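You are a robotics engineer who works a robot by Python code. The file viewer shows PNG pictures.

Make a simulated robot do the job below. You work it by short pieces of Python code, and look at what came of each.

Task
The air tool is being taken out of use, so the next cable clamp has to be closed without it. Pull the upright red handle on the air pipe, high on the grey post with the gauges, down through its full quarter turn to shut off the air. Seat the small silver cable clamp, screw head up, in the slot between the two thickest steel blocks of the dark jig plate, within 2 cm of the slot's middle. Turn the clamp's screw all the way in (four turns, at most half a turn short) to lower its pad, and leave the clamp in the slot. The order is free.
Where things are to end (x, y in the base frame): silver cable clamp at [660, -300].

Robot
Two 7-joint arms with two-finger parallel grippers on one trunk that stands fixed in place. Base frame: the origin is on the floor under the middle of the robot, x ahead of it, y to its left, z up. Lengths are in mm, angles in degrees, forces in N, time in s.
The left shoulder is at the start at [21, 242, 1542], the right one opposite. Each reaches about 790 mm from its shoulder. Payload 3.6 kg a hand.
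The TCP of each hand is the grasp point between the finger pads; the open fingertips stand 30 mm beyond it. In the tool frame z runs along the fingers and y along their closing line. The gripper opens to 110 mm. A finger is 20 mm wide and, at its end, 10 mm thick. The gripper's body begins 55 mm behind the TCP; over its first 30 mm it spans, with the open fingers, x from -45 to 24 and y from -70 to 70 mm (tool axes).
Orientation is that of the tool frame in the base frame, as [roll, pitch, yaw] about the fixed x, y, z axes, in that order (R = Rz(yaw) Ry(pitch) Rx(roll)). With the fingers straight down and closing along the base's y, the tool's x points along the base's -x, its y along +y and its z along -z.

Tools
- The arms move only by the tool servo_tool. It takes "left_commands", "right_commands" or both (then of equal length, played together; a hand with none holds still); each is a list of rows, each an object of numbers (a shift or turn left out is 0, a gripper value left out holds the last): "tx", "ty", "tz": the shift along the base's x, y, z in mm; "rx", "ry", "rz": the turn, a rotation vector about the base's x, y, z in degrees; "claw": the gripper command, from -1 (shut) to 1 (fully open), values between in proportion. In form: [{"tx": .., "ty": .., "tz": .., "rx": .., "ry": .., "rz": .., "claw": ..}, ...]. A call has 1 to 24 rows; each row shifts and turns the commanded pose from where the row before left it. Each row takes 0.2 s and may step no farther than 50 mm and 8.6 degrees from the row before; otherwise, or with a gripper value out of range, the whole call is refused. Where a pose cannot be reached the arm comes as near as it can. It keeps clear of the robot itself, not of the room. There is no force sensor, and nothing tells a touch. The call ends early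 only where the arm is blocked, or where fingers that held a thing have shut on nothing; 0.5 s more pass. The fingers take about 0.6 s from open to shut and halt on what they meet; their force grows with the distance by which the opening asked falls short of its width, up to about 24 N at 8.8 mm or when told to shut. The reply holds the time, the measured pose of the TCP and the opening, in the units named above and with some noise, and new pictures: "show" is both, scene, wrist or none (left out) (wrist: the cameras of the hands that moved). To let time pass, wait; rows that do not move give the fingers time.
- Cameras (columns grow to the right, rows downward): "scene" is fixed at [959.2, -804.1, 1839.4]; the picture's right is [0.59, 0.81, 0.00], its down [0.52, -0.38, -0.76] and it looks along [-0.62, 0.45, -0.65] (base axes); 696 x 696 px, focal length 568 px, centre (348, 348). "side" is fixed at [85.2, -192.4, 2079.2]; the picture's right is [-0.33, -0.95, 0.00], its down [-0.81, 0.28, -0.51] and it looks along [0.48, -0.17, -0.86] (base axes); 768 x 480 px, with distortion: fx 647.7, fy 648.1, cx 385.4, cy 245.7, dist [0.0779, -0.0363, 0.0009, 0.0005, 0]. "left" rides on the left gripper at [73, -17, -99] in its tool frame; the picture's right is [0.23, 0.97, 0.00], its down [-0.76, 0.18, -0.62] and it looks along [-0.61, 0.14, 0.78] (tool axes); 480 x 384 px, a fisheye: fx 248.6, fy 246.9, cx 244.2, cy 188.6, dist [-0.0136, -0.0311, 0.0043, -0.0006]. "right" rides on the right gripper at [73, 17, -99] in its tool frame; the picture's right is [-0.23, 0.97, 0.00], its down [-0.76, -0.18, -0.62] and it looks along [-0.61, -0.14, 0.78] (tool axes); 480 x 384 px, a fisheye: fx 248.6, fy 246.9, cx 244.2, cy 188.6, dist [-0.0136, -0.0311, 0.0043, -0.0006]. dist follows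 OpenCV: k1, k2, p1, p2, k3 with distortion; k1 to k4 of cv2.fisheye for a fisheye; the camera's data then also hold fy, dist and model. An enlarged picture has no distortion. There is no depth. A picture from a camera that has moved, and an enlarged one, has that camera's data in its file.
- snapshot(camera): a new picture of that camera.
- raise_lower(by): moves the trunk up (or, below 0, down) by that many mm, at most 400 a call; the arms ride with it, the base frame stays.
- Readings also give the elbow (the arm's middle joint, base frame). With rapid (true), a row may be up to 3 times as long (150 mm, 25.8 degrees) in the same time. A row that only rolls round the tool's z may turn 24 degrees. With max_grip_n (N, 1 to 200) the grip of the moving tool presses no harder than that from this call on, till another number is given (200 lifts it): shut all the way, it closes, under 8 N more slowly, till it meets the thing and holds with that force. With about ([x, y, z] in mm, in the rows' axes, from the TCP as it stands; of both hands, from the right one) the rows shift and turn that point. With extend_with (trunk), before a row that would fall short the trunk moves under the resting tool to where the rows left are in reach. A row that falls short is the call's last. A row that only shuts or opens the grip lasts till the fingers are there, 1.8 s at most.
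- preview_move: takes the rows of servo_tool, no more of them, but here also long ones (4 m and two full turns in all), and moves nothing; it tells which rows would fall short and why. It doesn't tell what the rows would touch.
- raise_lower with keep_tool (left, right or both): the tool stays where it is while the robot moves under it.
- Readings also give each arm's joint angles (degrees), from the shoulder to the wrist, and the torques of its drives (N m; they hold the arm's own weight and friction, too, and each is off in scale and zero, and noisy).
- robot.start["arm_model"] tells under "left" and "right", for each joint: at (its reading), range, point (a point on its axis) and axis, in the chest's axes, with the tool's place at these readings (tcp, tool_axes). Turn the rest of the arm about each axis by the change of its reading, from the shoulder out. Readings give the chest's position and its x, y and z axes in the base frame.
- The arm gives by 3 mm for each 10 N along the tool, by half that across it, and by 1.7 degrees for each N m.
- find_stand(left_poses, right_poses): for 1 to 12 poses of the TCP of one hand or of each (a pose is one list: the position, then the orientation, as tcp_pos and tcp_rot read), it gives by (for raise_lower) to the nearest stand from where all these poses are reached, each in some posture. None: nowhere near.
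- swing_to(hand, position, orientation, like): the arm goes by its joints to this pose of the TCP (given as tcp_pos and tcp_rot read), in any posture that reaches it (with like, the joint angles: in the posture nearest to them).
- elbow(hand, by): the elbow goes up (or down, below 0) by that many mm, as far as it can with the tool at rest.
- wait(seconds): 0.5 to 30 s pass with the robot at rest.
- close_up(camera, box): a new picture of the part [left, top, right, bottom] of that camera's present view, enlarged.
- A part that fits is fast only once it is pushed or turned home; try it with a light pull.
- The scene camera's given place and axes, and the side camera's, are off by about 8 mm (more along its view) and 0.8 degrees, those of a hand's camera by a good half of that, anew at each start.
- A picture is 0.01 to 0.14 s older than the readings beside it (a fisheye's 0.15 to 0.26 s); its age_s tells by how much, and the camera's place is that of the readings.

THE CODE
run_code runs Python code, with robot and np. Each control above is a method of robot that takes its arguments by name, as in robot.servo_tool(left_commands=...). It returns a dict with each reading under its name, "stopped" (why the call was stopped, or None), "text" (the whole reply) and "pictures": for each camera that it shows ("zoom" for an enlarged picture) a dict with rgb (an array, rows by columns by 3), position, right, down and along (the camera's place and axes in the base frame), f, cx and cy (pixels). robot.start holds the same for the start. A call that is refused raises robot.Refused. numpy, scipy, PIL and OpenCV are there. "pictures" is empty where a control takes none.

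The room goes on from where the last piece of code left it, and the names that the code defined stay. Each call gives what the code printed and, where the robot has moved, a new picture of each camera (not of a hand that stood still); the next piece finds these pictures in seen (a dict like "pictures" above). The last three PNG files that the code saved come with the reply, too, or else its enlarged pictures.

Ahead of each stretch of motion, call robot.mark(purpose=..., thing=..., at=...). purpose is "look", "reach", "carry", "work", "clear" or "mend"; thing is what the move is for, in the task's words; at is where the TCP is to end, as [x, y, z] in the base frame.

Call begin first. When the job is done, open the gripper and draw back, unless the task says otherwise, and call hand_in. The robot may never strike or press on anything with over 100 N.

Request:
begin()

```text
The code runs in /workdir/runs/start0.
clock: 0.0
left_tcp_pos: [347.0, -35.5, 1600.5]
left_tcp_rot: [-179.9, -0.2, -179.7]
left_grip_width: 110.1
left_joint angles: [124.6, 4.6, -86.1, 81.1, -100.8, 125.6, -143.1]
left_joint torques: [12.7, 2.88, 6.41, -2.68, 0.02, -0.02, -0.08]
left_elbow: [278.7, 240.5, 1722.0]
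right_tcp_pos: [395.4, -409.8, 1524.2]
right_tcp_rot: [179.9, 0.0, 179.9]
right_grip_width: 110.1
right_joint angles: [-18.2, 130.4, 19.3, 96.0, -83.1, 99.7, 166.6]
right_joint torques: [7.81, 8.01, 5.59, -4.16, 0.03, 0.02, 0.08]
right_elbow: [114.0, -471.6, 1732.0]
trunk travel left (down, up): [-655.0, 108.0]
chest position: [1.7, -0.1, 1542.4]
chest axes: [[1.0, 0.0004, -0.0031], [-0.0004, 1.0, 0.0002], [0.0031, -0.0002, 1.0]]
at 0 s; pictures: scene, right, left, side
```

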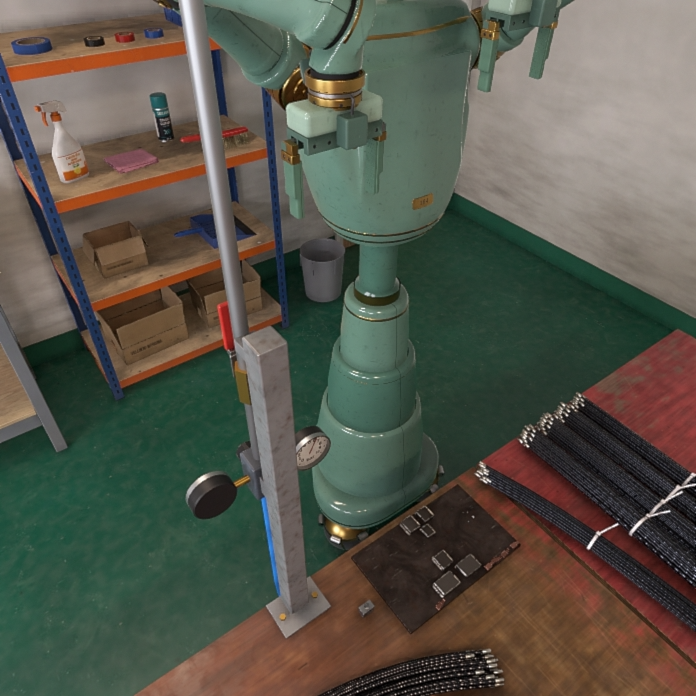

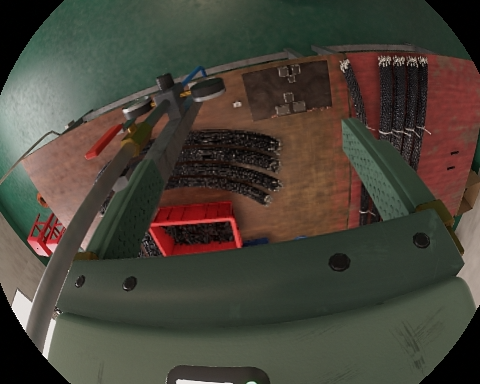

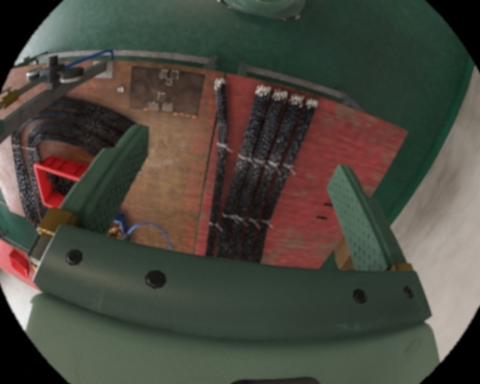

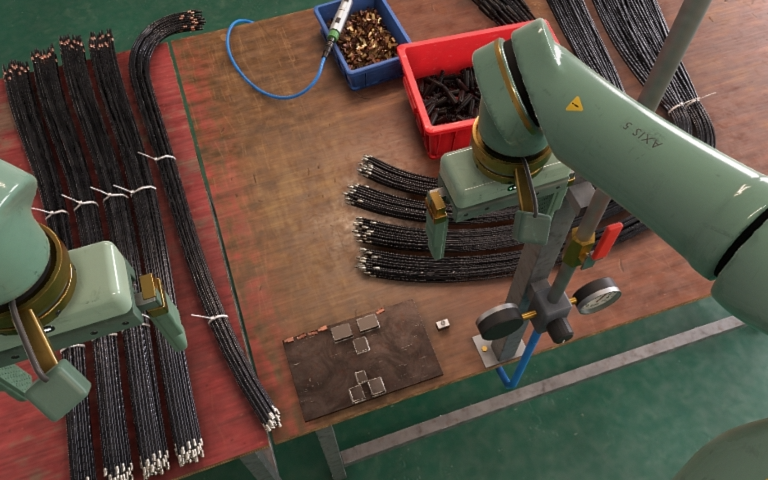

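```python
import json
print(robot.start.keys())
print(json.dumps(robot.start['arm_model'],default=lambda o:np.array(o).tolist()))
for k,p in robot.start['pictures'].items():
    print(k,{a:(b if a!='rgb' else b.shape) for a,b in p.items()})
from PIL import Image
Z={}
def zoom(name,cam,box):
    r=robot.close_up(camera=cam,box=box)
    p=r['pictures']['zoom']
    Z[name]=p
    Image.fromarray(p['rgb']).save(name+'.png')
    print(name,{a:(b if a!='rgb' else b.shape) for a,b in p.items()})
    return p
zoom('sc_jig','scene',[340,470,530,660])
zoom('sd_jig','side',[270,280,470,430])
zoom('sc_valve','scene',[170,280,310,420]);
```

```text
dict_keys(['stopped', 'text', 'clock', 'left_tcp_pos', 'left_tcp_rot', 'left_grip_width', 'left_joint angles', 'left_joint torques', 'left_elbow', 'right_tcp_pos', 'right_tcp_rot', 'right_grip_width', 'right_joint angles', 'right_joint torques', 'right_elbow', 'trunk travel left (down, up)', 'chest position', 'chest axes', 'pictures', 'arm_model'])
{"left": {"at": [124.56, 4.58, -86.08, 81.05, -100.77, 125.59, -143.11], "range": [[-66.0, 170.0], [-23.0, 147.0], [-147.0, 147.0], [2.0, 144.0], [-164.0, 164.0], [-164.0, 164.0], [-172.0, 172.0]], "point": [[19.5, 174.0, 0.2], [19.5, 242.0, 0.2], [96.3, 249.5, 53.2], [276.3, 238.0, 179.7], [314.0, 155.4, 212.9], [344.2, -34.5, 249.8], [344.3, -34.6, 194.8]], "axis": [[0.0, -1.0, 0.0002], [-0.5676, 0.0002, 0.8233], [-0.8207, -0.08, -0.5657], [0.5707, -0.0683, -0.8183], [-0.1541, 0.9699, -0.1885], [0.5167, 0.695, 0.5001], [-0.0025, 0.002, 1.0]], "slides": [false, false, false, false, false, false, false], "tcp": [344.7, -34.9, 59.8], "tool_axes": [[-1.0, -0.0027, -0.0025], [-0.0027, 1.0, -0.002], [0.0025, -0.002, -1.0]]}, "right": {"at": [-18.23, 130.38, 19.29, 96.02, -83.09, 99.68, 166.58], "range":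 [[-66.0, 170.0], [-23.0, 147.0], [-147.0, 147.0], [2.0, 144.0], [-164.0, 164.0], [-164.0, 164.0], [-172.0, 172.0]], "point": [[19.5, -173.4, 0.3], [19.5, -241.4, 0.3], [38.4, -312.7, 57.9], [111.1, -472.8, 190.7], [207.4, -467.3, 197.3], [393.1, -409.9, 173.7], [393.4, -409.9, 118.7]], "axis": [[0.0, -1.0, 0.0002], [-0.9499, 0.0001, 0.3126], [0.2025, -0.7617, 0.6155], [-0.089, 0.6116, 0.7861], [0.9486, 0.2927, -0.1204], [0.2041, 0.842, -0.4994], [0.004, -0.0001, -1.0]], "slides": [false, false, false, false, false, false, false], "tcp": [393.9, -410.0, -16.3], "tool_axes": [[-1.0, 0.0014, -0.004], [0.0014, 1.0, -0.0001], [0.004, -0.0001, -1.0]]}}
scene {'position': array([ 959.2, -804.1, 1839.4]), 'right': array([0.5926, 0.8055, 0.    ]), 'down': array([ 0.5199, -0.3824, -0.7639]), 'along': array([-0.6153,  0.4526, -0.6454]), 'f': 568.0, 'cx': 348.0, 'cy': 348.0, 'age_s': 0.114, 'rgb': (696, 696, 3)}
right {'position': array([ 324. , -393.9, 1623.1]), 'right': array([ 2.279e-01,  9.737e-01, -7.000e-04]), 'down': array([ 0.7616, -0.1778,  0.6233]), 'along': array([ 0.6067, -0.1426, -0.782 ]), 'f': 248.6, 'cx': 244.2, 'cy': 188.6, 'fy': 246.9, 'dist': array([-0.0136, -0.0311,  0.0043, -0.0006]), 'model': 'fisheye', 'age_s': 0.192, 'rgb': (384, 480, 3)}
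left {'position': array([ 272.1,  -52.6, 1700.6]), 'right': array([-0.2297,  0.9733, -0.001 ]), 'down': array([0.7622, 0.1805, 0.6217]), 'along': array([ 0.6052,  0.142 , -0.7832]), 'f': 248.6, 'cx': 244.2, 'cy': 188.6, 'fy': 246.9, 'dist': array([-0.0136, -0.0311,  0.0043, -0.0006]), 'model': 'fisheye', 'age_s': 0.177, 'rgb': (384, 480, 3)}
side {'position': array([  85.2, -192.4, 2079.2]), 'right': array([-0.3251, -0.9457,  0.    ]), 'down': array([-0.8118,  0.2791, -0.5129]), 'along': array([ 0.485 , -0.1668, -0.8585]), 'f': 647.7, 'cx': 385.4, 'cy': 245.7, 'fy': 648.1, 'dist': array([ 0.0779, -0.0363,  0.0009,  0.0005,  0.    ]), 'model': 'radial', 'age_s': 0.076, 'rgb': (480, 768, 3)}
sc_jig {'position': array([ 959.2, -804.1, 1839.4]), 'right': array([0.5926, 0.8055, 0.    ]), 'down': array([ 0.5199, -0.3824, -0.7639]), 'along': array([-0.6153,  0.4526, -0.6454]), 'f': 2080.8, 'cx': 29.3, 'cy': -446.9, 'age_s': 0.114, 'rgb': (696, 696, 3)}
sd_jig {'position': array([  85.2, -192.4, 2079.2]), 'right': array([-0.3251, -0.9457,  0.    ]), 'down': array([-0.8118,  0.2791, -0.5129]), 'along': array([ 0.485 , -0.1668, -0.8585]), 'f': 2090.2, 'cx': 433.5, 'cy': -110.3, 'age_s': 0.076, 'rgb': (480, 768, 3)}
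sc_valve {'position': array([ 959.2, -804.1, 1839.4]), 'right': array([0.5926, 0.8055, 0.    ]), 'down': array([ 0.5199, -0.3824, -0.7639]), 'along': array([-0.6153,  0.4526, -0.6454]), 'f': 2824.0, 'cx': 884.9, 'cy': 338.1, 'age_s': 0.114, 'rgb': (696, 696, 3)}
at 0 s; pictures: sc_jig.png, sd_jig.png, sc_valve.png
```

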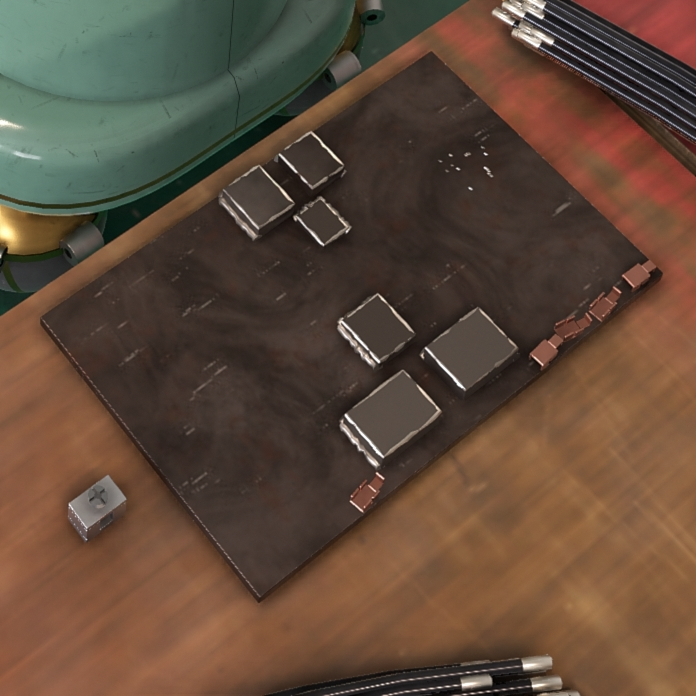

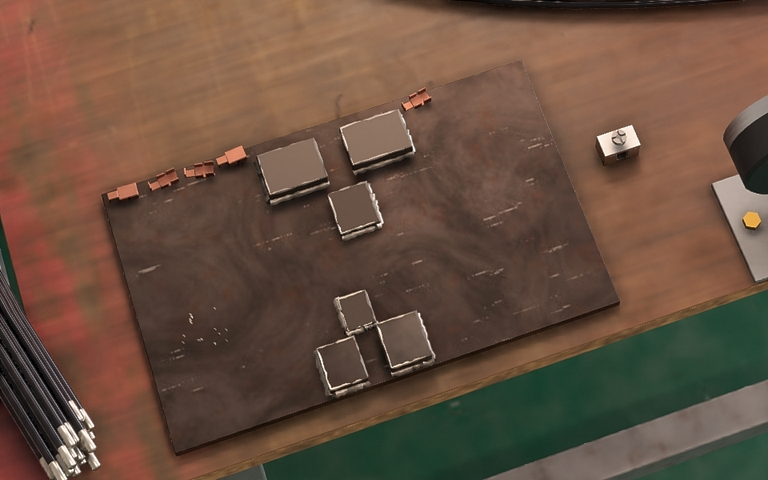

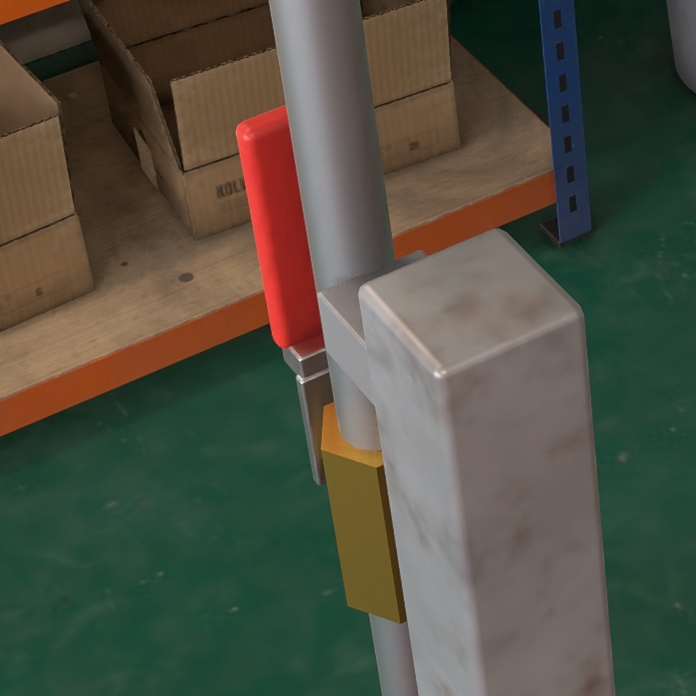

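```python
zoom('sd_valve','side',[540,190,680,300])
zoom('sc_clamp','scene',[346,587,386,627])
zoom('sd_clamp','side',[419,309,467,339]);
```

```text
sd_valve {'position': array([  85.2, -192.4, 2079.2]), 'right': array([-0.3251, -0.9457,  0.    ]), 'down': array([-0.8118,  0.2791, -0.5129]), 'along': array([ 0.485 , -0.1668, -0.8585]), 'f': 2843.2, 'cx': -590.8, 'cy': 243.1, 'age_s': 0.076, 'rgb': (480, 768, 3)}
sc_clamp {'position': array([ 959.2, -804.1, 1839.4]), 'right': array([0.5926, 0.8055, 0.    ]), 'down': array([ 0.5199, -0.3824, -0.7639]), 'along': array([-0.6153,  0.4526, -0.6454]), 'f': 9088.6, 'cx': 60.0, 'cy': -3796.0, 'age_s': 0.114, 'rgb': (696, 696, 3)}
sd_clamp {'position': array([  85.2, -192.4, 2079.2]), 'right': array([-0.3251, -0.9457,  0.    ]), 'down': array([-0.8118,  0.2791, -0.5129]), 'along': array([ 0.485 , -0.1668, -0.8585]), 'f': 10144.6, 'cx': -515.9, 'cy': -982.5, 'age_s': 0.076, 'rgb': (480, 768, 3)}
at 0 s; pictures: sd_valve.png, sc_clamp.png, sd_clamp.png
```

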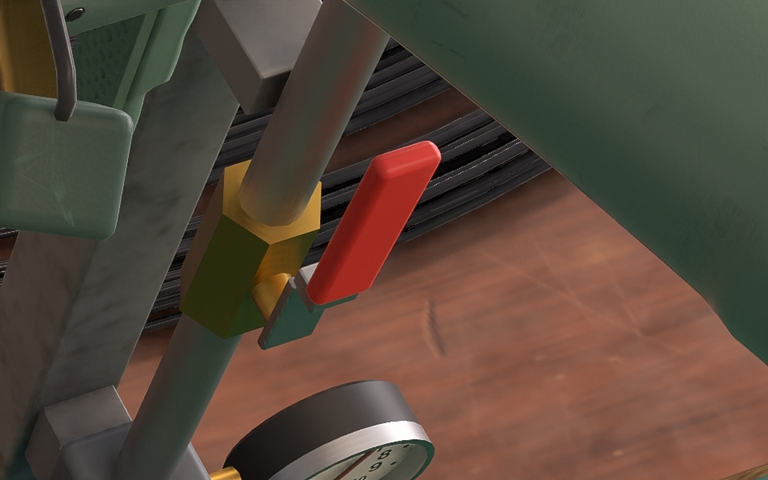

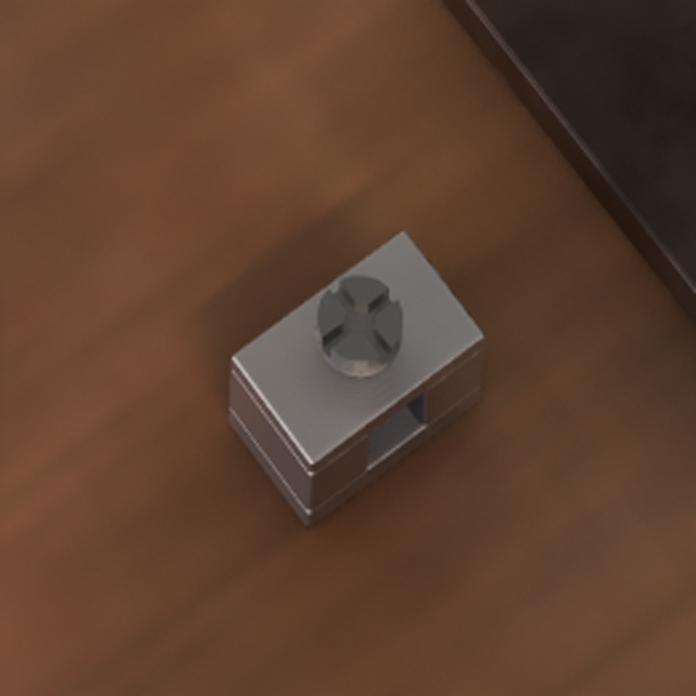

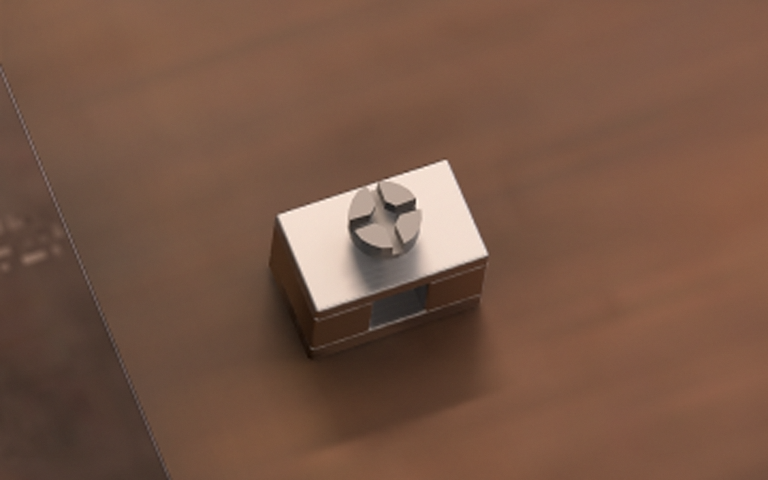

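```python
zoom('r_valve','right',[70,90,190,186])
zoom('r_jig','right',[222,45,342,141])
zoom('sc_post','scene',[100,270,480,650]);
```

```text
r_valve {'position': array([ 324. , -393.9, 1623.1]), 'right': array([ 2.279e-01,  9.737e-01, -7.000e-04]), 'down': array([ 0.7616, -0.1778,  0.6233]), 'along': array([ 0.6067, -0.1426, -0.782 ]), 'f': 667.7, 'cx': 627.7, 'cy': 422.4, 'age_s': 0.192, 'rgb': (480, 480, 3)}
r_jig {'position': array([ 324. , -393.9, 1623.1]), 'right': array([ 2.279e-01,  9.737e-01, -7.000e-04]), 'down': array([ 0.7616, -0.1778,  0.6233]), 'along': array([ 0.6067, -0.1426, -0.782 ]), 'f': 818.4, 'cx': 83.6, 'cy': 612.8, 'age_s': 0.192, 'rgb': (480, 480, 3)}
sc_post {'position': array([ 959.2, -804.1, 1839.4]), 'right': array([0.5926, 0.8055, 0.    ]), 'down': array([ 0.5199, -0.3824, -0.7639]), 'along': array([-0.6153,  0.4526, -0.6454]), 'f': 1040.4, 'cx': 454.2, 'cy': 142.9, 'age_s': 0.114, 'rgb': (696, 696, 3)}
at 0 s; pictures: r_valve.png, r_jig.png, sc_post.png
```

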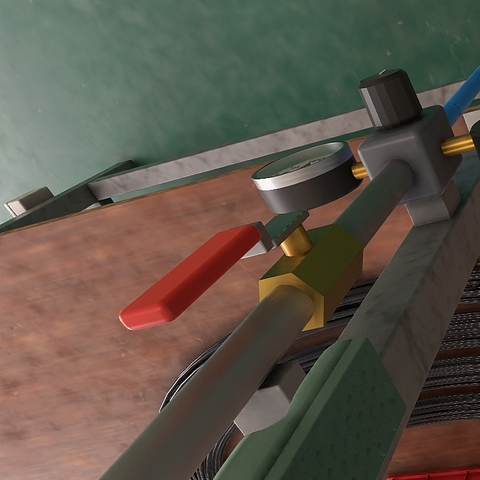

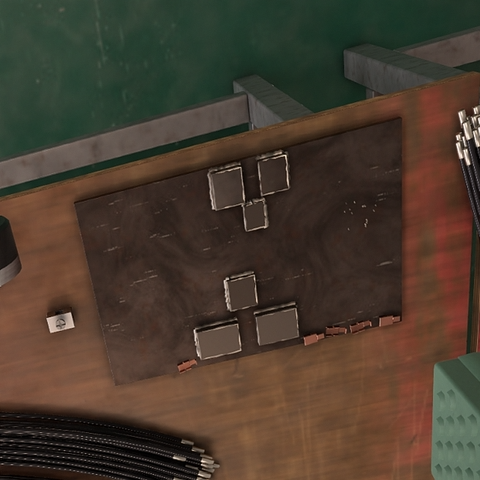

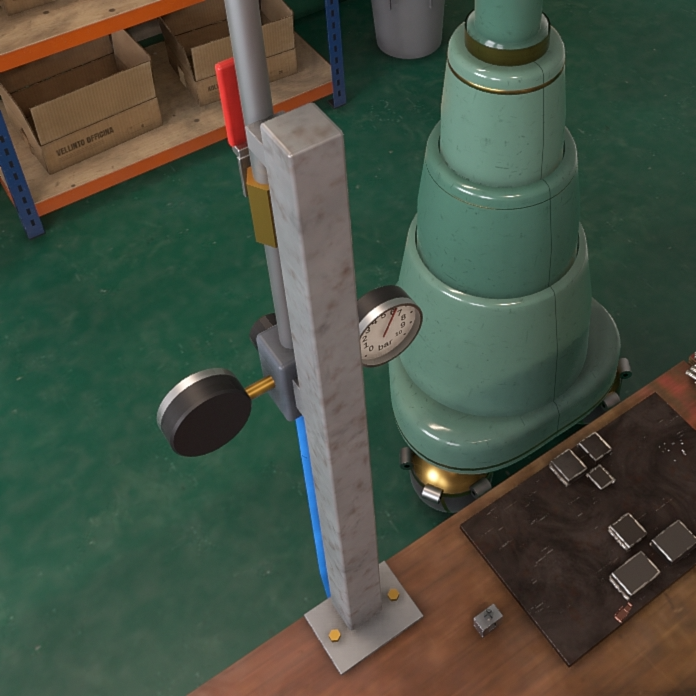

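```python
from scipy.spatial.transform import Rotation as Rot
from scipy.optimize import least_squares
np.set_printoptions(precision=1,suppress=True,linewidth=160)
def ray(p,uv):
    d=p['right']*(uv[0]-p['cx'])/p['f']+p['down']*(uv[1]-p['cy'])/p['f']+p['along']
    return np.array(p['position'],float),d/np.linalg.norm(d)
def tri(obs):
    A=np.zeros((3,3));b=np.zeros(3);rs=[]
    for n,uv in obs:
        o,d=ray(Z[n],uv);M=np.eye(3)-np.outer(d,d);A+=M;b+=M@o;rs.append((o,M))
    x=np.linalg.solve(A,b)
    return x,np.array([np.linalg.norm(M@(x-o)) for o,M in rs])
def onz(n,uv,z):
    o,d=ray(Z[n],uv);return o+d*(z-o[2])/d[2]
def proj(p,X):
    v=np.array(X,float)-p['position'];z=v@p['along']
    return np.array([p['cx']+p['f']*(v@p['right'])/z,p['cy']+p['f']*(v@p['down'])/z]).T
F={'A':[('sc_jig',(41,320)),('sd_jig',(619,301)),('r_jig',(75,202))],
'B':[('sc_jig',(432,52)),('sd_jig',(176,452)),('r_jig',(401,118))],
'C':[('sc_jig',(662,272)),('sd_jig',(102,194)),('r_jig',(400,323))],
'D':[('sc_jig',(259,597)),('sd_jig',(521,61)),('r_jig',(116,385))],
'c1':[('sc_clamp',(233,357)),('sd_clamp',(488,255))],
'c2':[('sc_clamp',(404,232)),('sd_clamp',(317,311))],
'c3':[('sc_clamp',(485,335)),('sd_clamp',(278,215))],
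'c4':[('sc_clamp',(313,464)),('sd_clamp',(447,160))],
'screw':[('sc_clamp',(360,320)),('sd_clamp',(385,215))],
'htop':[('sc_valve',(245,127)),('sd_valve',(434,148)),('r_valve',(123,319))],
}
for k,o in F.items(): print(k,*tri(o))
zoom('sc_slot','scene',[420,535,490,605])
zoom('sd_slot','side',[316,305,396,355])
zoom('l_jig','left',[105,50,215,130]);
```

```text
A [ 486.4 -448.2  797.5] [0.6 7.8 8. ]
B [ 485.7 -155.5  799.1] [1.5 8.  6.8]
C [ 666.1 -156.   799.7] [1.5 7.6 8. ]
D [ 666.6 -448.2  798.4] [1.9 7.5 9.1]
c1 [ 576.4 -502.4  806.1] [3.6 3.6]
c2 [ 576.4 -477.5  805.6] [3.5 3.5]
c3 [ 591.4 -477.5  805.8] [3.6 3.6]
c4 [ 591.4 -502.4  805.9] [3.6 3.6]
screw [ 583.9 -489.9  812.3] [3.5 3.5]
htop [ 396.2 -593.2 1420.1] [2.2 4.3 2.3]
sc_slot {'position': array([ 959.2, -804.1, 1839.4]), 'right': array([0.6, 0.8, 0. ]), 'down': array([ 0.5, -0.4, -0.8]), 'along': array([-0.6,  0.5, -0.6]), 'f': 5647.9, 'cx': -715.9, 'cy': -1859.3, 'age_s': 0.114, 'rgb': (696, 696, 3)}
sd_slot {'position': array([  85.2, -192.4, 2079.2]), 'right': array([-0.3, -0.9,  0. ]), 'down': array([-0.8,  0.3, -0.5]), 'along': array([ 0.5, -0.2, -0.9]), 'f': 6223.6, 'cx': 665.8, 'cy': -567.8, 'age_s': 0.076, 'rgb': (480, 768, 3)}
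l_jig {'position': array([ 272.1,  -52.6, 1700.6]), 'right': array([-0.2,  1. , -0. ]), 'down': array([0.8, 0.2, 0.6]), 'along': array([ 0.6,  0.1, -0.8]), 'f': 772.3, 'cx': 572.7, 'cy': 621.2, 'age_s': 0.177, 'rgb': (480, 480, 3)}
at 0 s; pictures: sc_slot.png, sd_slot.png, l_jig.png
```

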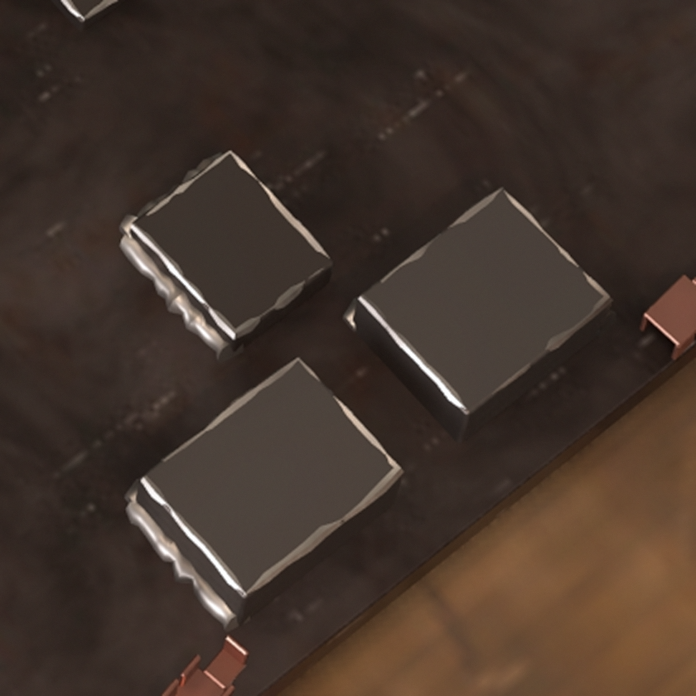

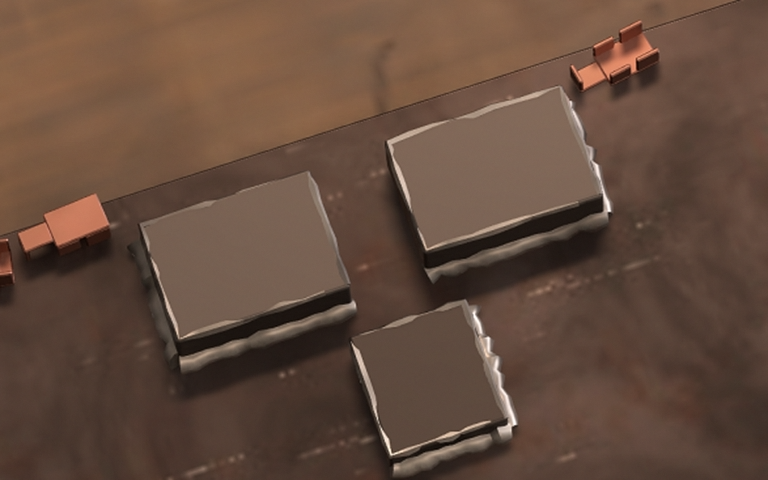

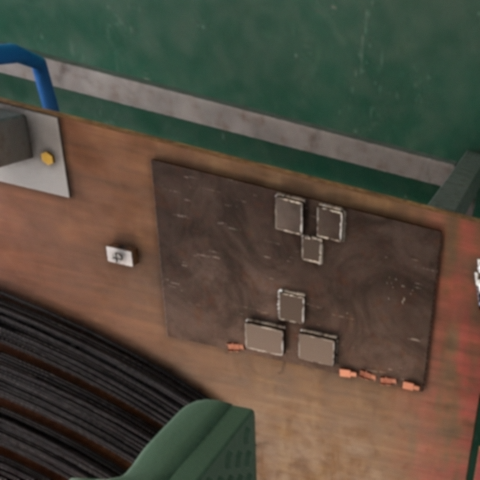

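```python
np.set_printoptions(precision=2,suppress=True,linewidth=160)
def zoom(name,cam,box):
    r=robot.close_up(camera=cam,box=box)
    p=r['pictures']['zoom'];p['cam']=cam
    Z[name]=p
    Image.fromarray(p['rgb']).save(name+'.png')
    return p
for n in Z: Z[n]['cam']={'sc':'scene','sd':'side','r':'right','l':'left'}[n.split('_')[0]]
zoom('sd_piv','side',[570,238,626,273])
zoom('r_piv','right',[115,105,155,145])
zoom('sc_piv','scene',[212,335,262,385]);
```

```text
at 0 s; pictures: sd_piv.png, r_piv.png, sc_piv.png
```

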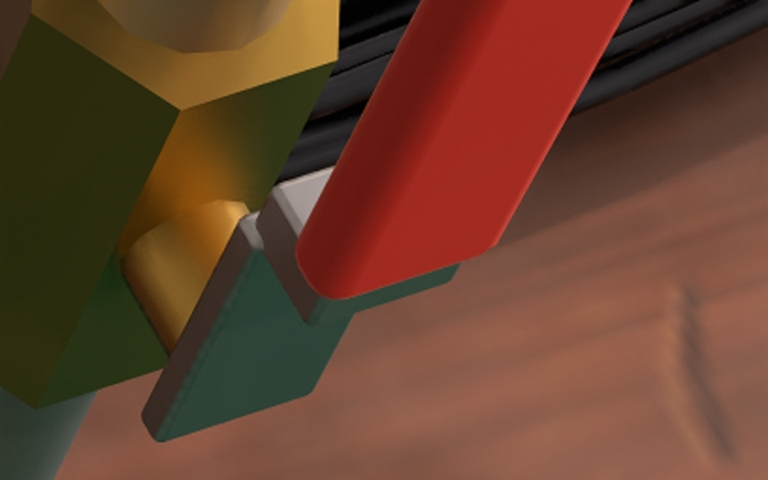

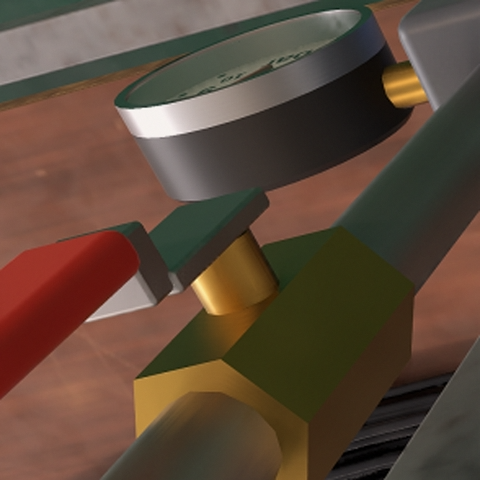

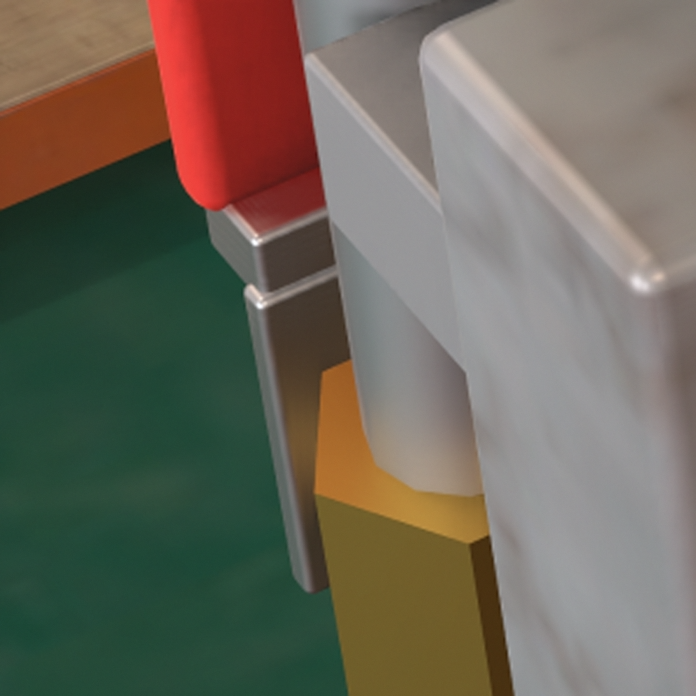

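```python
zoom('sc_rh0','scene',[270,100,400,230])
zoom('sc_lh0','scene',[460,0,570,110])
zoom('sd_rh0','side',[405,160,605,285]);
```

```text
at 0 s; pictures: sc_rh0.png, sc_lh0.png, sd_rh0.png
```

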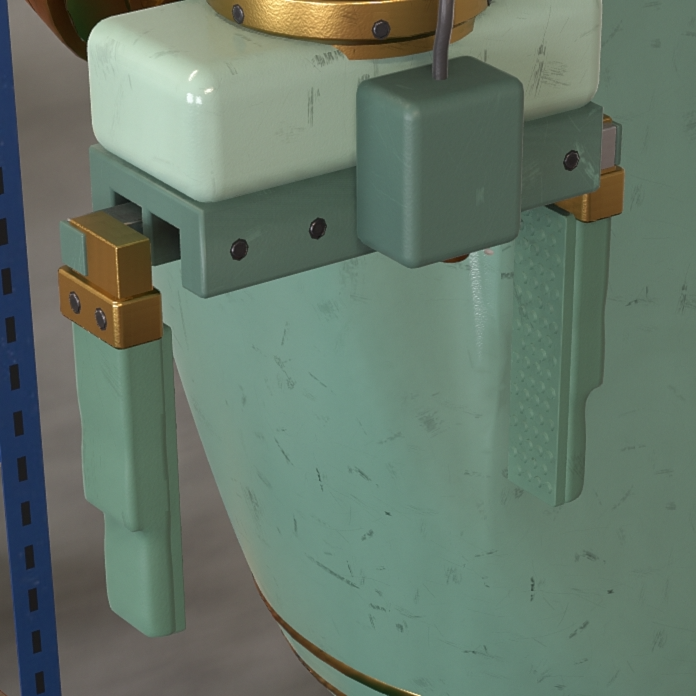

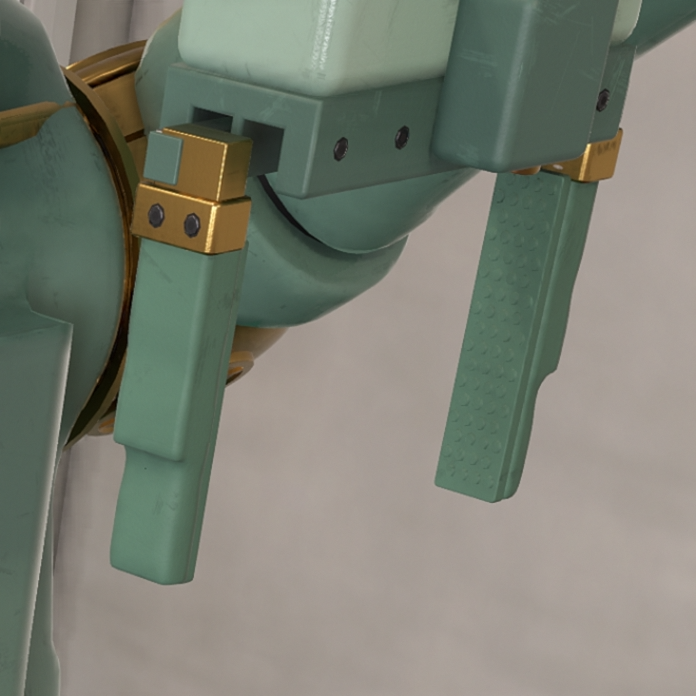

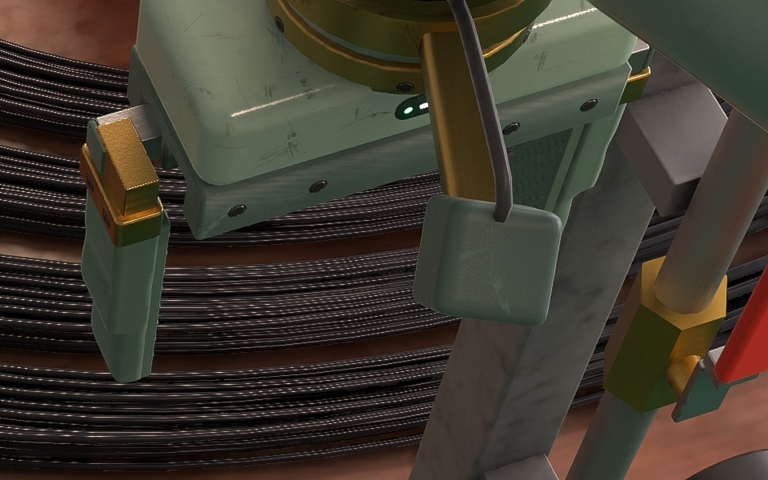

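```python
zoom('r_f1','right',[325,100,385,160])
zoom('r_f2','right',[120,135,180,195])
zoom('sd_lh0','side',[0,260,208,390]);
```

```text
at 0 s; pictures: r_f1.png, r_f2.png, sd_lh0.png
```

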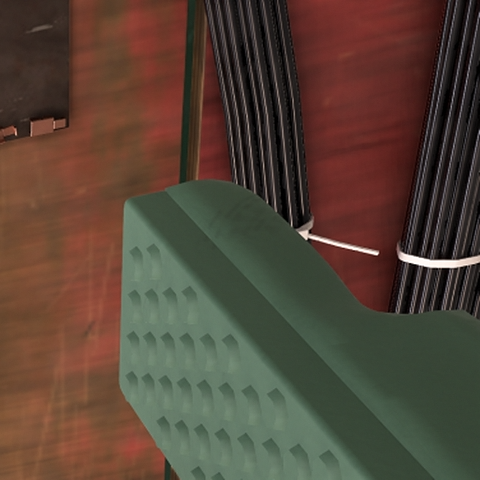

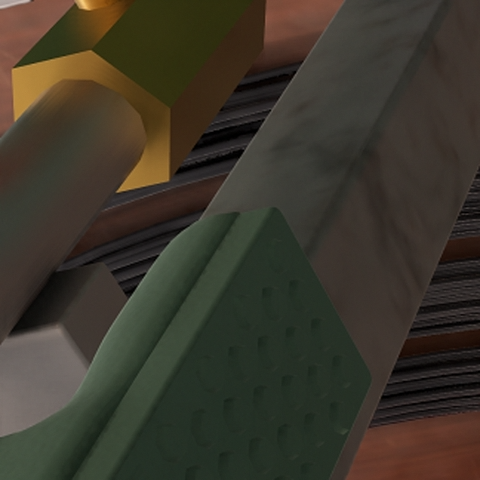

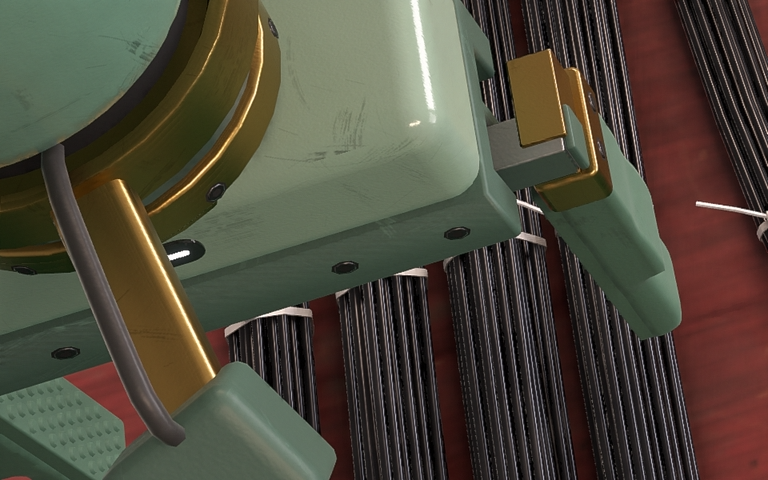

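```python
S0=robot.start
def Rm(rpy): return Rot.from_euler('xyz',rpy,degrees=True).as_matrix()
def pose(s,h='right'): return np.array(s[h+'_tcp_pos'],float),Rm(s[h+'_tcp_rot'])
def tp(s,h,v): p,R=pose(s,h); return p+R@np.array(v,float)
cams=['scene','side','right','left']
CAL={c:np.zeros(6) for c in cams}
def corr(p,cal=None):
    c=(cal or CAL)[p['cam']]
    R=np.stack([p['right'],p['down'],p['along']],1)
    R2=R@Rot.from_rotvec(np.radians(c[3:])).as_matrix()
    q=dict(p);q['position']=p['position']+R@c[:3];q['right'],q['down'],q['along']=R2.T
    return q
K=[('sc_rh0',(506,481),tp(S0,'right',(10,55,30))),('sc_rh0',(555,506),tp(S0,'right',(-10,55,30))),('sc_rh0',(186,628),tp(S0,'right',(-10,-55,30))),
('sc_lh0',(434,485),tp(S0,'left',(10,55,30))),('sc_lh0',(495,502),tp(S0,'left',(-10,55,30))),('sc_lh0',(194,579),tp(S0,'left',(-10,-55,30))),
('sd_rh0',(152,375),tp(S0,'right',(10,55,30))),
('r_f1',(124,199),tp(S0,'right',(10,55,30))),('r_f1',(119,388),tp(S0,'right',(-10,55,30))),
('r_f2',(277,206),tp(S0,'right',(10,-55,30))),('r_f2',(372,378),tp(S0,'right',(-10,-55,30))),
('sd_lh0',(642,340),tp(S0,'left',(10,-55,30))),('sd_lh0',(123,425),tp(S0,'left',(-10,55,30))),
]
for n,uv,X in K: print(n,uv,proj(Z[n],X))
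F={'A':[('sc_jig',(41,320)),('sd_jig',(619,301)),('r_jig',(75,202)),('l_jig',(153,159))],
'B':[('sc_jig',(432,52)),('sd_jig',(176,452)),('r_jig',(401,118)),('l_jig',(441,231))],
'C':[('sc_jig',(662,272)),('sd_jig',(102,194)),('r_jig',(400,323)),('l_jig',(422,391))],
'D':[('sc_jig',(259,597)),('sd_jig',(521,61)),('r_jig',(116,385)),('l_jig',(168,336))],
'c1':[('sc_clamp',(233,357)),('sd_clamp',(488,255))],
'c2':[('sc_clamp',(404,232)),('sd_clamp',(317,311))],
'c3':[('sc_clamp',(485,335)),('sd_clamp',(278,215))],
'c4':[('sc_clamp',(313,464)),('sd_clamp',(447,160))],
'screw':[('sc_clamp',(360,320)),('sd_clamp',(385,215))],
'bR1':[('sc_slot',(298,358)),('sd_slot',(426,252))],
'bR2':[('sc_slot',(403,469)),('sd_slot',(386,140))],
'bR3':[('sc_slot',(245,595)),('sd_slot',(561,86))],
'bR4':[('sc_slot',(140,480)),('sd_slot',(603,194))],
'bL1':[('sc_slot',(359,297)),('sd_slot',(349,286))],
'bL2':[('sc_slot',(467,413)),('sd_slot',(310,171))],
'bL3':[('sc_slot',(611,298)),('sd_slot',(139,223))],
'bL4':[('sc_slot',(503,188)),('sd_slot',(177,341))],
's1':[('sc_slot',(235,339)),('sd_slot',(466,300))],
's2':[('sc_slot',(332,262)),('sd_slot',(350,338))],
's3':[('sc_slot',(231,151)),('sd_slot',(391,458))],
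's4':[('sc_slot',(132,224)),('sd_slot',(507,419))],
'hex1':[('sd_piv',(181,110)),('r_piv',(221,358)),('r_f2',(91,50))],
'hex2':[('sd_piv',(338,60)),('r_piv',(135,379)),('sc_piv',(322,372)),('r_f2',(13,68))],
'hex3':[('sd_piv',(33,16)),('r_piv',(307,422)),('r_f2',(169,107))],
'hex4':[('sd_piv',(36,409)),('r_piv',(340,225))],
}
def bundle(F,K,verbose=True):
    names=list(F);X0=np.array([tri(F[k])[0] for k in names])
    sig={'scene':[6,6,10,.6,.6,.6],'side':[6,6,10,.6,.6,.6],'right':[3,3,5,.35,.35,.35],'left':[3,3,5,.35,.35,.35]}
    def res(x):
        cal={c:x[6*i:6*i+6] for i,c in enumerate(cams)};X=x[24:].reshape(-1,3)
        r=[cal[c]/sig[c] for c in cams];Q={}
        def q(n):
            if n not in Q:Q[n]=corr(Z[n],cal)
            return Q[n]
        for k,P in zip(names,X):
            for n,uv in F[k]:
                p=q(n);d=np.linalg.norm(P-p['position']);s=np.hypot(1.0,0.3*p['f']/d)
                if p['cam'] in('right','left'): s=np.hypot(s,p['f']*0.001)
                r.append((proj(p,P)-uv)/s)
        for n,uv,P in K:
            p=q(n);d=np.linalg.norm(P-p['position']);s=np.hypot(1.5,0.5*p['f']/d)
            r.append((proj(p,P)-uv)/s)
        return np.concatenate(r)
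    sol=least_squares(res,np.r_[np.zeros(24),X0.ravel()])
    for i,c in enumerate(cams): CAL[c]=sol.x[6*i:6*i+6]
    cov=np.linalg.inv(sol.jac.T@sol.jac);sd=np.sqrt(np.diag(cov))[24:].reshape(-1,3)
    P=dict(zip(names,sol.x[24:].reshape(-1,3)))
    if verbose:
        print(CAL,'cost',sol.cost,len(sol.fun),'max',np.abs(sol.fun).max())
        for k,s in zip(names,sd): print(k,P[k],s)
    return P
P=bundle(F,K)
for n,uv,X in K: print(n,proj(corr(Z[n]),X)-uv)
```

```text
sc_rh0 (506, 481) [503.44 521.81]
sc_rh0 (555, 506) [551.71 550.16]
sc_rh0 (186, 628) [184.8  674.99]
sc_lh0 (434, 485) [429.71 526.9 ]
sc_lh0 (495, 502) [491.64 545.39]
sc_lh0 (194, 579) [195.31 624.37]
sd_rh0 (152, 375) [134.12 369.28]
r_f1 (124, 199) [ 77.26 199.45]
r_f1 (119, 388) [ 74.7  383.07]
r_f2 (277, 206) [307.91 182.9 ]
r_f2 (372, 378) [399.35 354.88]
sd_lh0 (642, 340) [620.28 325.1 ]
sd_lh0 (123, 425) [108.22 399.49]
{'scene': array([-0.73,  3.17, -7.14, -0.68,  0.12, -0.37]), 'side': array([-1.02, -2.61,  4.61, -0.05, -0.35,  0.47]), 'right': array([ 0.5 , -1.95,  8.82,  0.29, -0.44,  0.04]), 'left': array([-0.99, -0.47,  5.9 , -0.05, -0.06,  0.21])} cost 21.027320932619542 174 max 1.7631454608935198
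A [ 494.8  -448.77  769.03] [2.58 1.53 3.4 ]
B [ 494.93 -149.62  771.16] [2.64 1.74 3.15]
C [ 678.57 -150.2   772.54] [2.78 1.82 3.14]
D [ 678.55 -449.1   770.65] [2.77 1.52 3.44]
c1 [ 588.96 -500.86  780.09] [2.6  1.48 3.32]
c2 [ 589.04 -475.54  779.94] [2.6  1.47 3.28]
c3 [ 604.26 -475.55  780.21] [2.62 1.46 3.29]
c4 [ 604.25 -500.85  780.02] [2.62 1.48 3.33]
screw [ 596.63 -488.19  786.79] [2.59 1.46 3.27]
bR1 [ 637.95 -313.76  782.94] [2.67 1.52 3.1 ]
bR2 [ 666.68 -313.59  783.85] [2.7  1.53 3.12]
bR3 [ 666.56 -355.37  783.01] [2.7  1.5  3.17]
bR4 [ 638.04 -355.91  782.9 ] [2.66 1.48 3.15]
bL1 [ 635.84 -294.98  782.97] [2.67 1.53 3.08]
bL2 [ 665.6  -295.02  782.96] [2.7  1.55 3.1 ]
bL3 [ 665.75 -254.96  783.84] [2.7  1.59 3.06]
bL4 [ 636.07 -254.81  782.87] [2.67 1.58 3.04]
s1 [ 626.11 -318.95  778.03] [2.67 1.51 3.12]
s2 [ 625.81 -291.78  778.25] [2.67 1.54 3.1 ]
s3 [ 595.98 -291.52  777.93] [2.64 1.53 3.08]
s4 [ 596.01 -318.74  778.06] [2.64 1.5  3.11]
hex1 [ 424.37 -579.38 1330.4 ] [1.41 1.97 3.16]
hex2 [ 424.42 -596.39 1330.2 ] [0.79 0.82 0.83]
hex3 [ 438.58 -570.77 1330.76] [1.82 2.35 3.95]
hex4 [ 423.86 -578.99 1271.72] [1.78 2.25 4.24]
sc_rh0 [-1.46 -2.32]
sc_rh0 [-2.65  1.19]
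sc_rh0 [1.33 0.62]
sc_lh0 [-1.41 -1.22]
sc_lh0 [-0.97  0.79]
sc_lh0 [3.75 0.75]
sd_rh0 [3.2  0.15]
r_f1 [-1.64 -1.98]
r_f1 [-1.87  5.48]
r_f2 [ 1.53 -5.66]
r_f2 [6.01 2.93]
sd_lh0 [-4.16  3.42]
sd_lh0 [ 1.78 -2.86]
at 0 s; pictures: none, as the robot has not moved
```

```python
def C(n): return corr(Z[n])
def onplane(n,uv,ax,val):
    o,d=ray(C(n),uv);return o+d*(val-o[ax])/d[ax]
def tric(obs):
    A=np.zeros((3,3));b=np.zeros(3);rs=[]
    for n,uv in obs:
        o,d=ray(C(n),uv);M=np.eye(3)-np.outer(d,d);A+=M;b+=M@o;rs.append((o,M))
    x=np.linalg.solve(A,b)
    return x,np.array([np.linalg.norm(M@(x-o)) for o,M in rs])
print('htop -y',tric([('sc_valve',(243,127)),('sd_valve',(434,148)),('r_valve',(123,319))]))
print('htop +y',tric([('sd_valve',(379,164)),('r_valve',(167,315))]))
print('red bottom +y',tric([('sd_piv',(312,280)),('r_piv',(133,248))]))
print('plate bottom +y front',tric([('sd_piv',(158,441)),('r_piv',(262,188))]))
print('offset block +y front bottom',tric([('sd_piv',(311,325)),('r_piv',(139,222))]))
print('stem',onplane('sd_piv',(120,262),0,424.3),onplane('r_piv',(280,286),0,424.3),onplane('r_piv',(208,310),0,424.3))
print('post top',[onplane('sc_valve',uv,1,-588-20) for uv in [(360,288),(440,377)]])
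print('clamp bottom',onplane('sc_clamp',(309,527),0,604.25),onplane('sd_clamp',(311,358),0,589.0))
print('head rim bottom',onplane('sc_clamp',(360,377),0,596.6+4),onplane('sd_clamp',(385,259),0,596.6-4.5))
print('head dia',onplane('sd_clamp',(348,218),2,787),onplane('sd_clamp',(422,212),2,787))
print('plate bottom',onplane('sc_jig',(259,603),0,678.55))
for y in (0,90,180,-90):
    print(y,robot.find_stand(right_poses=[[597,-488,805,180,0,y],[597,-488,870,180,0,y],[653,-304,810,180,0,y],[653,-304,870,180,0,y]])['text'])
```

```text
htop -y (array([ 400.81, -596.1 , 1409.06]), array([0.21, 0.81, 0.75]))
htop +y (array([ 402.14, -579.3 , 1409.13]), array([0.05, 0.05]))
red bottom +y (array([ 402.27, -580.95, 1333.13]), array([0.2, 0.2]))
plate bottom +y front (array([ 409.24, -580.37, 1289.11]), array([0.01, 0.01]))
offset block +y front bottom (array([ 400.03, -581.14, 1327.76]), array([0.05, 0.05]))
stem [ 424.3  -581.15 1299.85] [ 424.3  -581.09 1299.14] [ 424.3  -594.33 1302.95]
post top [array([ 487.89, -608.  , 1420.3 ]), array([ 525.33, -608.  , 1419.65])]
clamp bottom [ 604.25 -500.81  763.36] [ 589.   -475.79  763.43]
head rim bottom [ 600.6  -491.15  782.91] [ 592.1  -486.76  782.49]
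head dia [ 597.76 -483.21  787.  ] [ 595.2  -493.18  787.  ]
plate bottom [ 678.55 -448.72  762.73]
0 by: -600.0
90 by: -600.0
180 by: -600.0
-90 by: -600.0
at 0 s; pictures: scene, side
```

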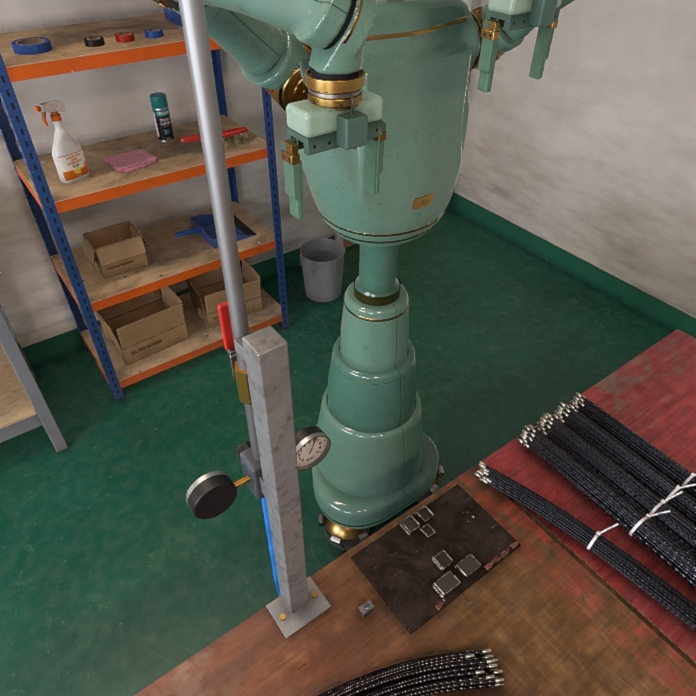

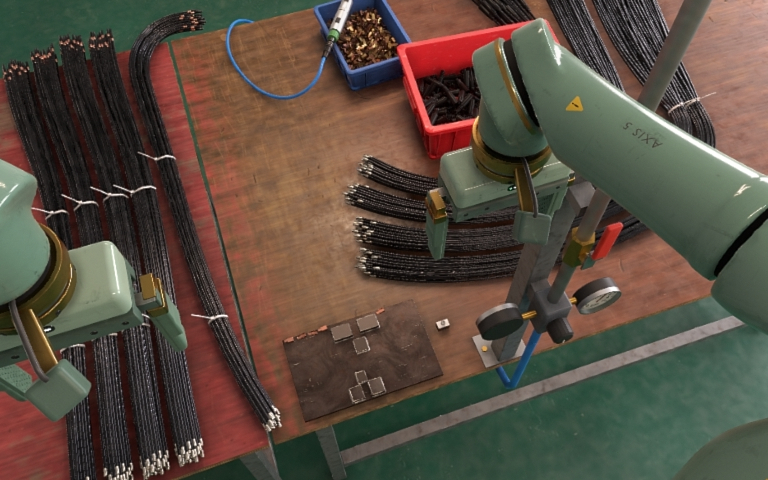

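```python
AM=S0['arm_model']
def fk(q,s,h='right'):
    m=AM[h];R=np.eye(3);t=np.zeros(3);pts=[];axs=[]
    for i in range(7):
        a=np.array(m['axis'][i],float);a/=np.linalg.norm(a);p=np.array(m['point'][i],float)
        pts.append(R@p+t);axs.append(R@a)
        Ri=Rot.from_rotvec(a*np.radians(q[i]-m['at'][i])).as_matrix()
        t=R@(p-Ri@p)+t;R=R@Ri
    Rc=np.array(s['chest axes'],float).T;pc=np.array(s['chest position'],float)
    return pc+Rc@(R@np.array(m['tcp'])+t),Rc@R@np.array(m['tool_axes']).T,np.array([pc+Rc@p for p in pts]),np.array([Rc@a for a in axs])
print(fk(S0['right_joint angles'],S0)[:3])
def rows_from(p0,R0,poses):
    rows=[]
    for item in poses:
        p,R=item[0],item[1]
        d=np.array(p,float)-p0;rv=np.degrees(Rot.from_matrix(R@R0.T).as_rotvec())
        r=dict(zip(['tx','ty','tz','rx','ry','rz'],[float(v) for v in np.r_[d,rv]]))
        if len(item)>2 and item[2] is not None:r['claw']=float(item[2])
        rows.append(r);p0=np.array(p,float);R0=R
    return rows
def claw(w): return w/55.-1
def slerp(R0,R1,t): return Rot.from_rotvec(t*Rot.from_matrix(R1@R0.T).as_rotvec()).as_matrix()@R0
def bez(cp,t):
    cp=[np.array(c,float) for c in cp]
    while len(cp)>1: cp=[a+(b-a)*t for a,b in zip(cp,cp[1:])]
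    return cp[0]
def ease(t,k=0.5): return (1-k)*t+k*(3*t*t-2*t**3)
def RV(v): return Rot.from_rotvec(np.radians(v)).as_matrix()
Rdown=np.diag([-1.,1,-1])
Rv=RV([0,-90,0])@Rdown
p0,R0=pose(S0)
N=14
poses=[(bez([p0,[340,-440,1480],[320,-588,1385],[345,-588,1385]],ease(t)),slerp(R0,Rv,ease(t)),claw(110-60*min(1,1.5*t))) for t in np.arange(1,N+1)/N]
rows=rows_from(p0,R0,poses)
print(robot.preview_move(right_commands=rows)['text'])
piv=np.array([383,-588,1301.])
for sg in (1,-1):
    ps=poses[1::2]+[([383,-588,1385],Rv)]+[(piv+RV([sg*a,0,0])@[0,0,84],RV([sg*a,0,0])@Rv) for a in (15,30,45,60,75,90)]
    r=robot.preview_move(right_commands=rows_from(p0,R0,ps));print(sg,r)
zoom('sd_post','side',[460,240,652,400]);
```

```text
(array([ 395.78, -409.95, 1525.15]), array([[-1.,  0.,  0.],
       [ 0.,  1., -0.],
       [-0., -0., -1.]]), array([[  21.27, -173.49, 1542.6 ],
       [  21.3 , -241.49, 1542.59],
       [  40.38, -312.78, 1600.15],
       [ 113.51, -472.82, 1732.79],
       [ 209.82, -467.28, 1739.17],
       [ 395.45, -409.82, 1715.16],
       [ 395.61, -409.83, 1660.16]]))
every row is in reach
1 {'stopped': None, 'text': 'every row is in reach', 'every row is in reach': '', 'pictures': {}}
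-1 {'stopped': None, 'text': 'every row is in reach', 'every row is in reach': '', 'pictures': {}}
at 0 s; pictures: scene, side, sd_post.png
```

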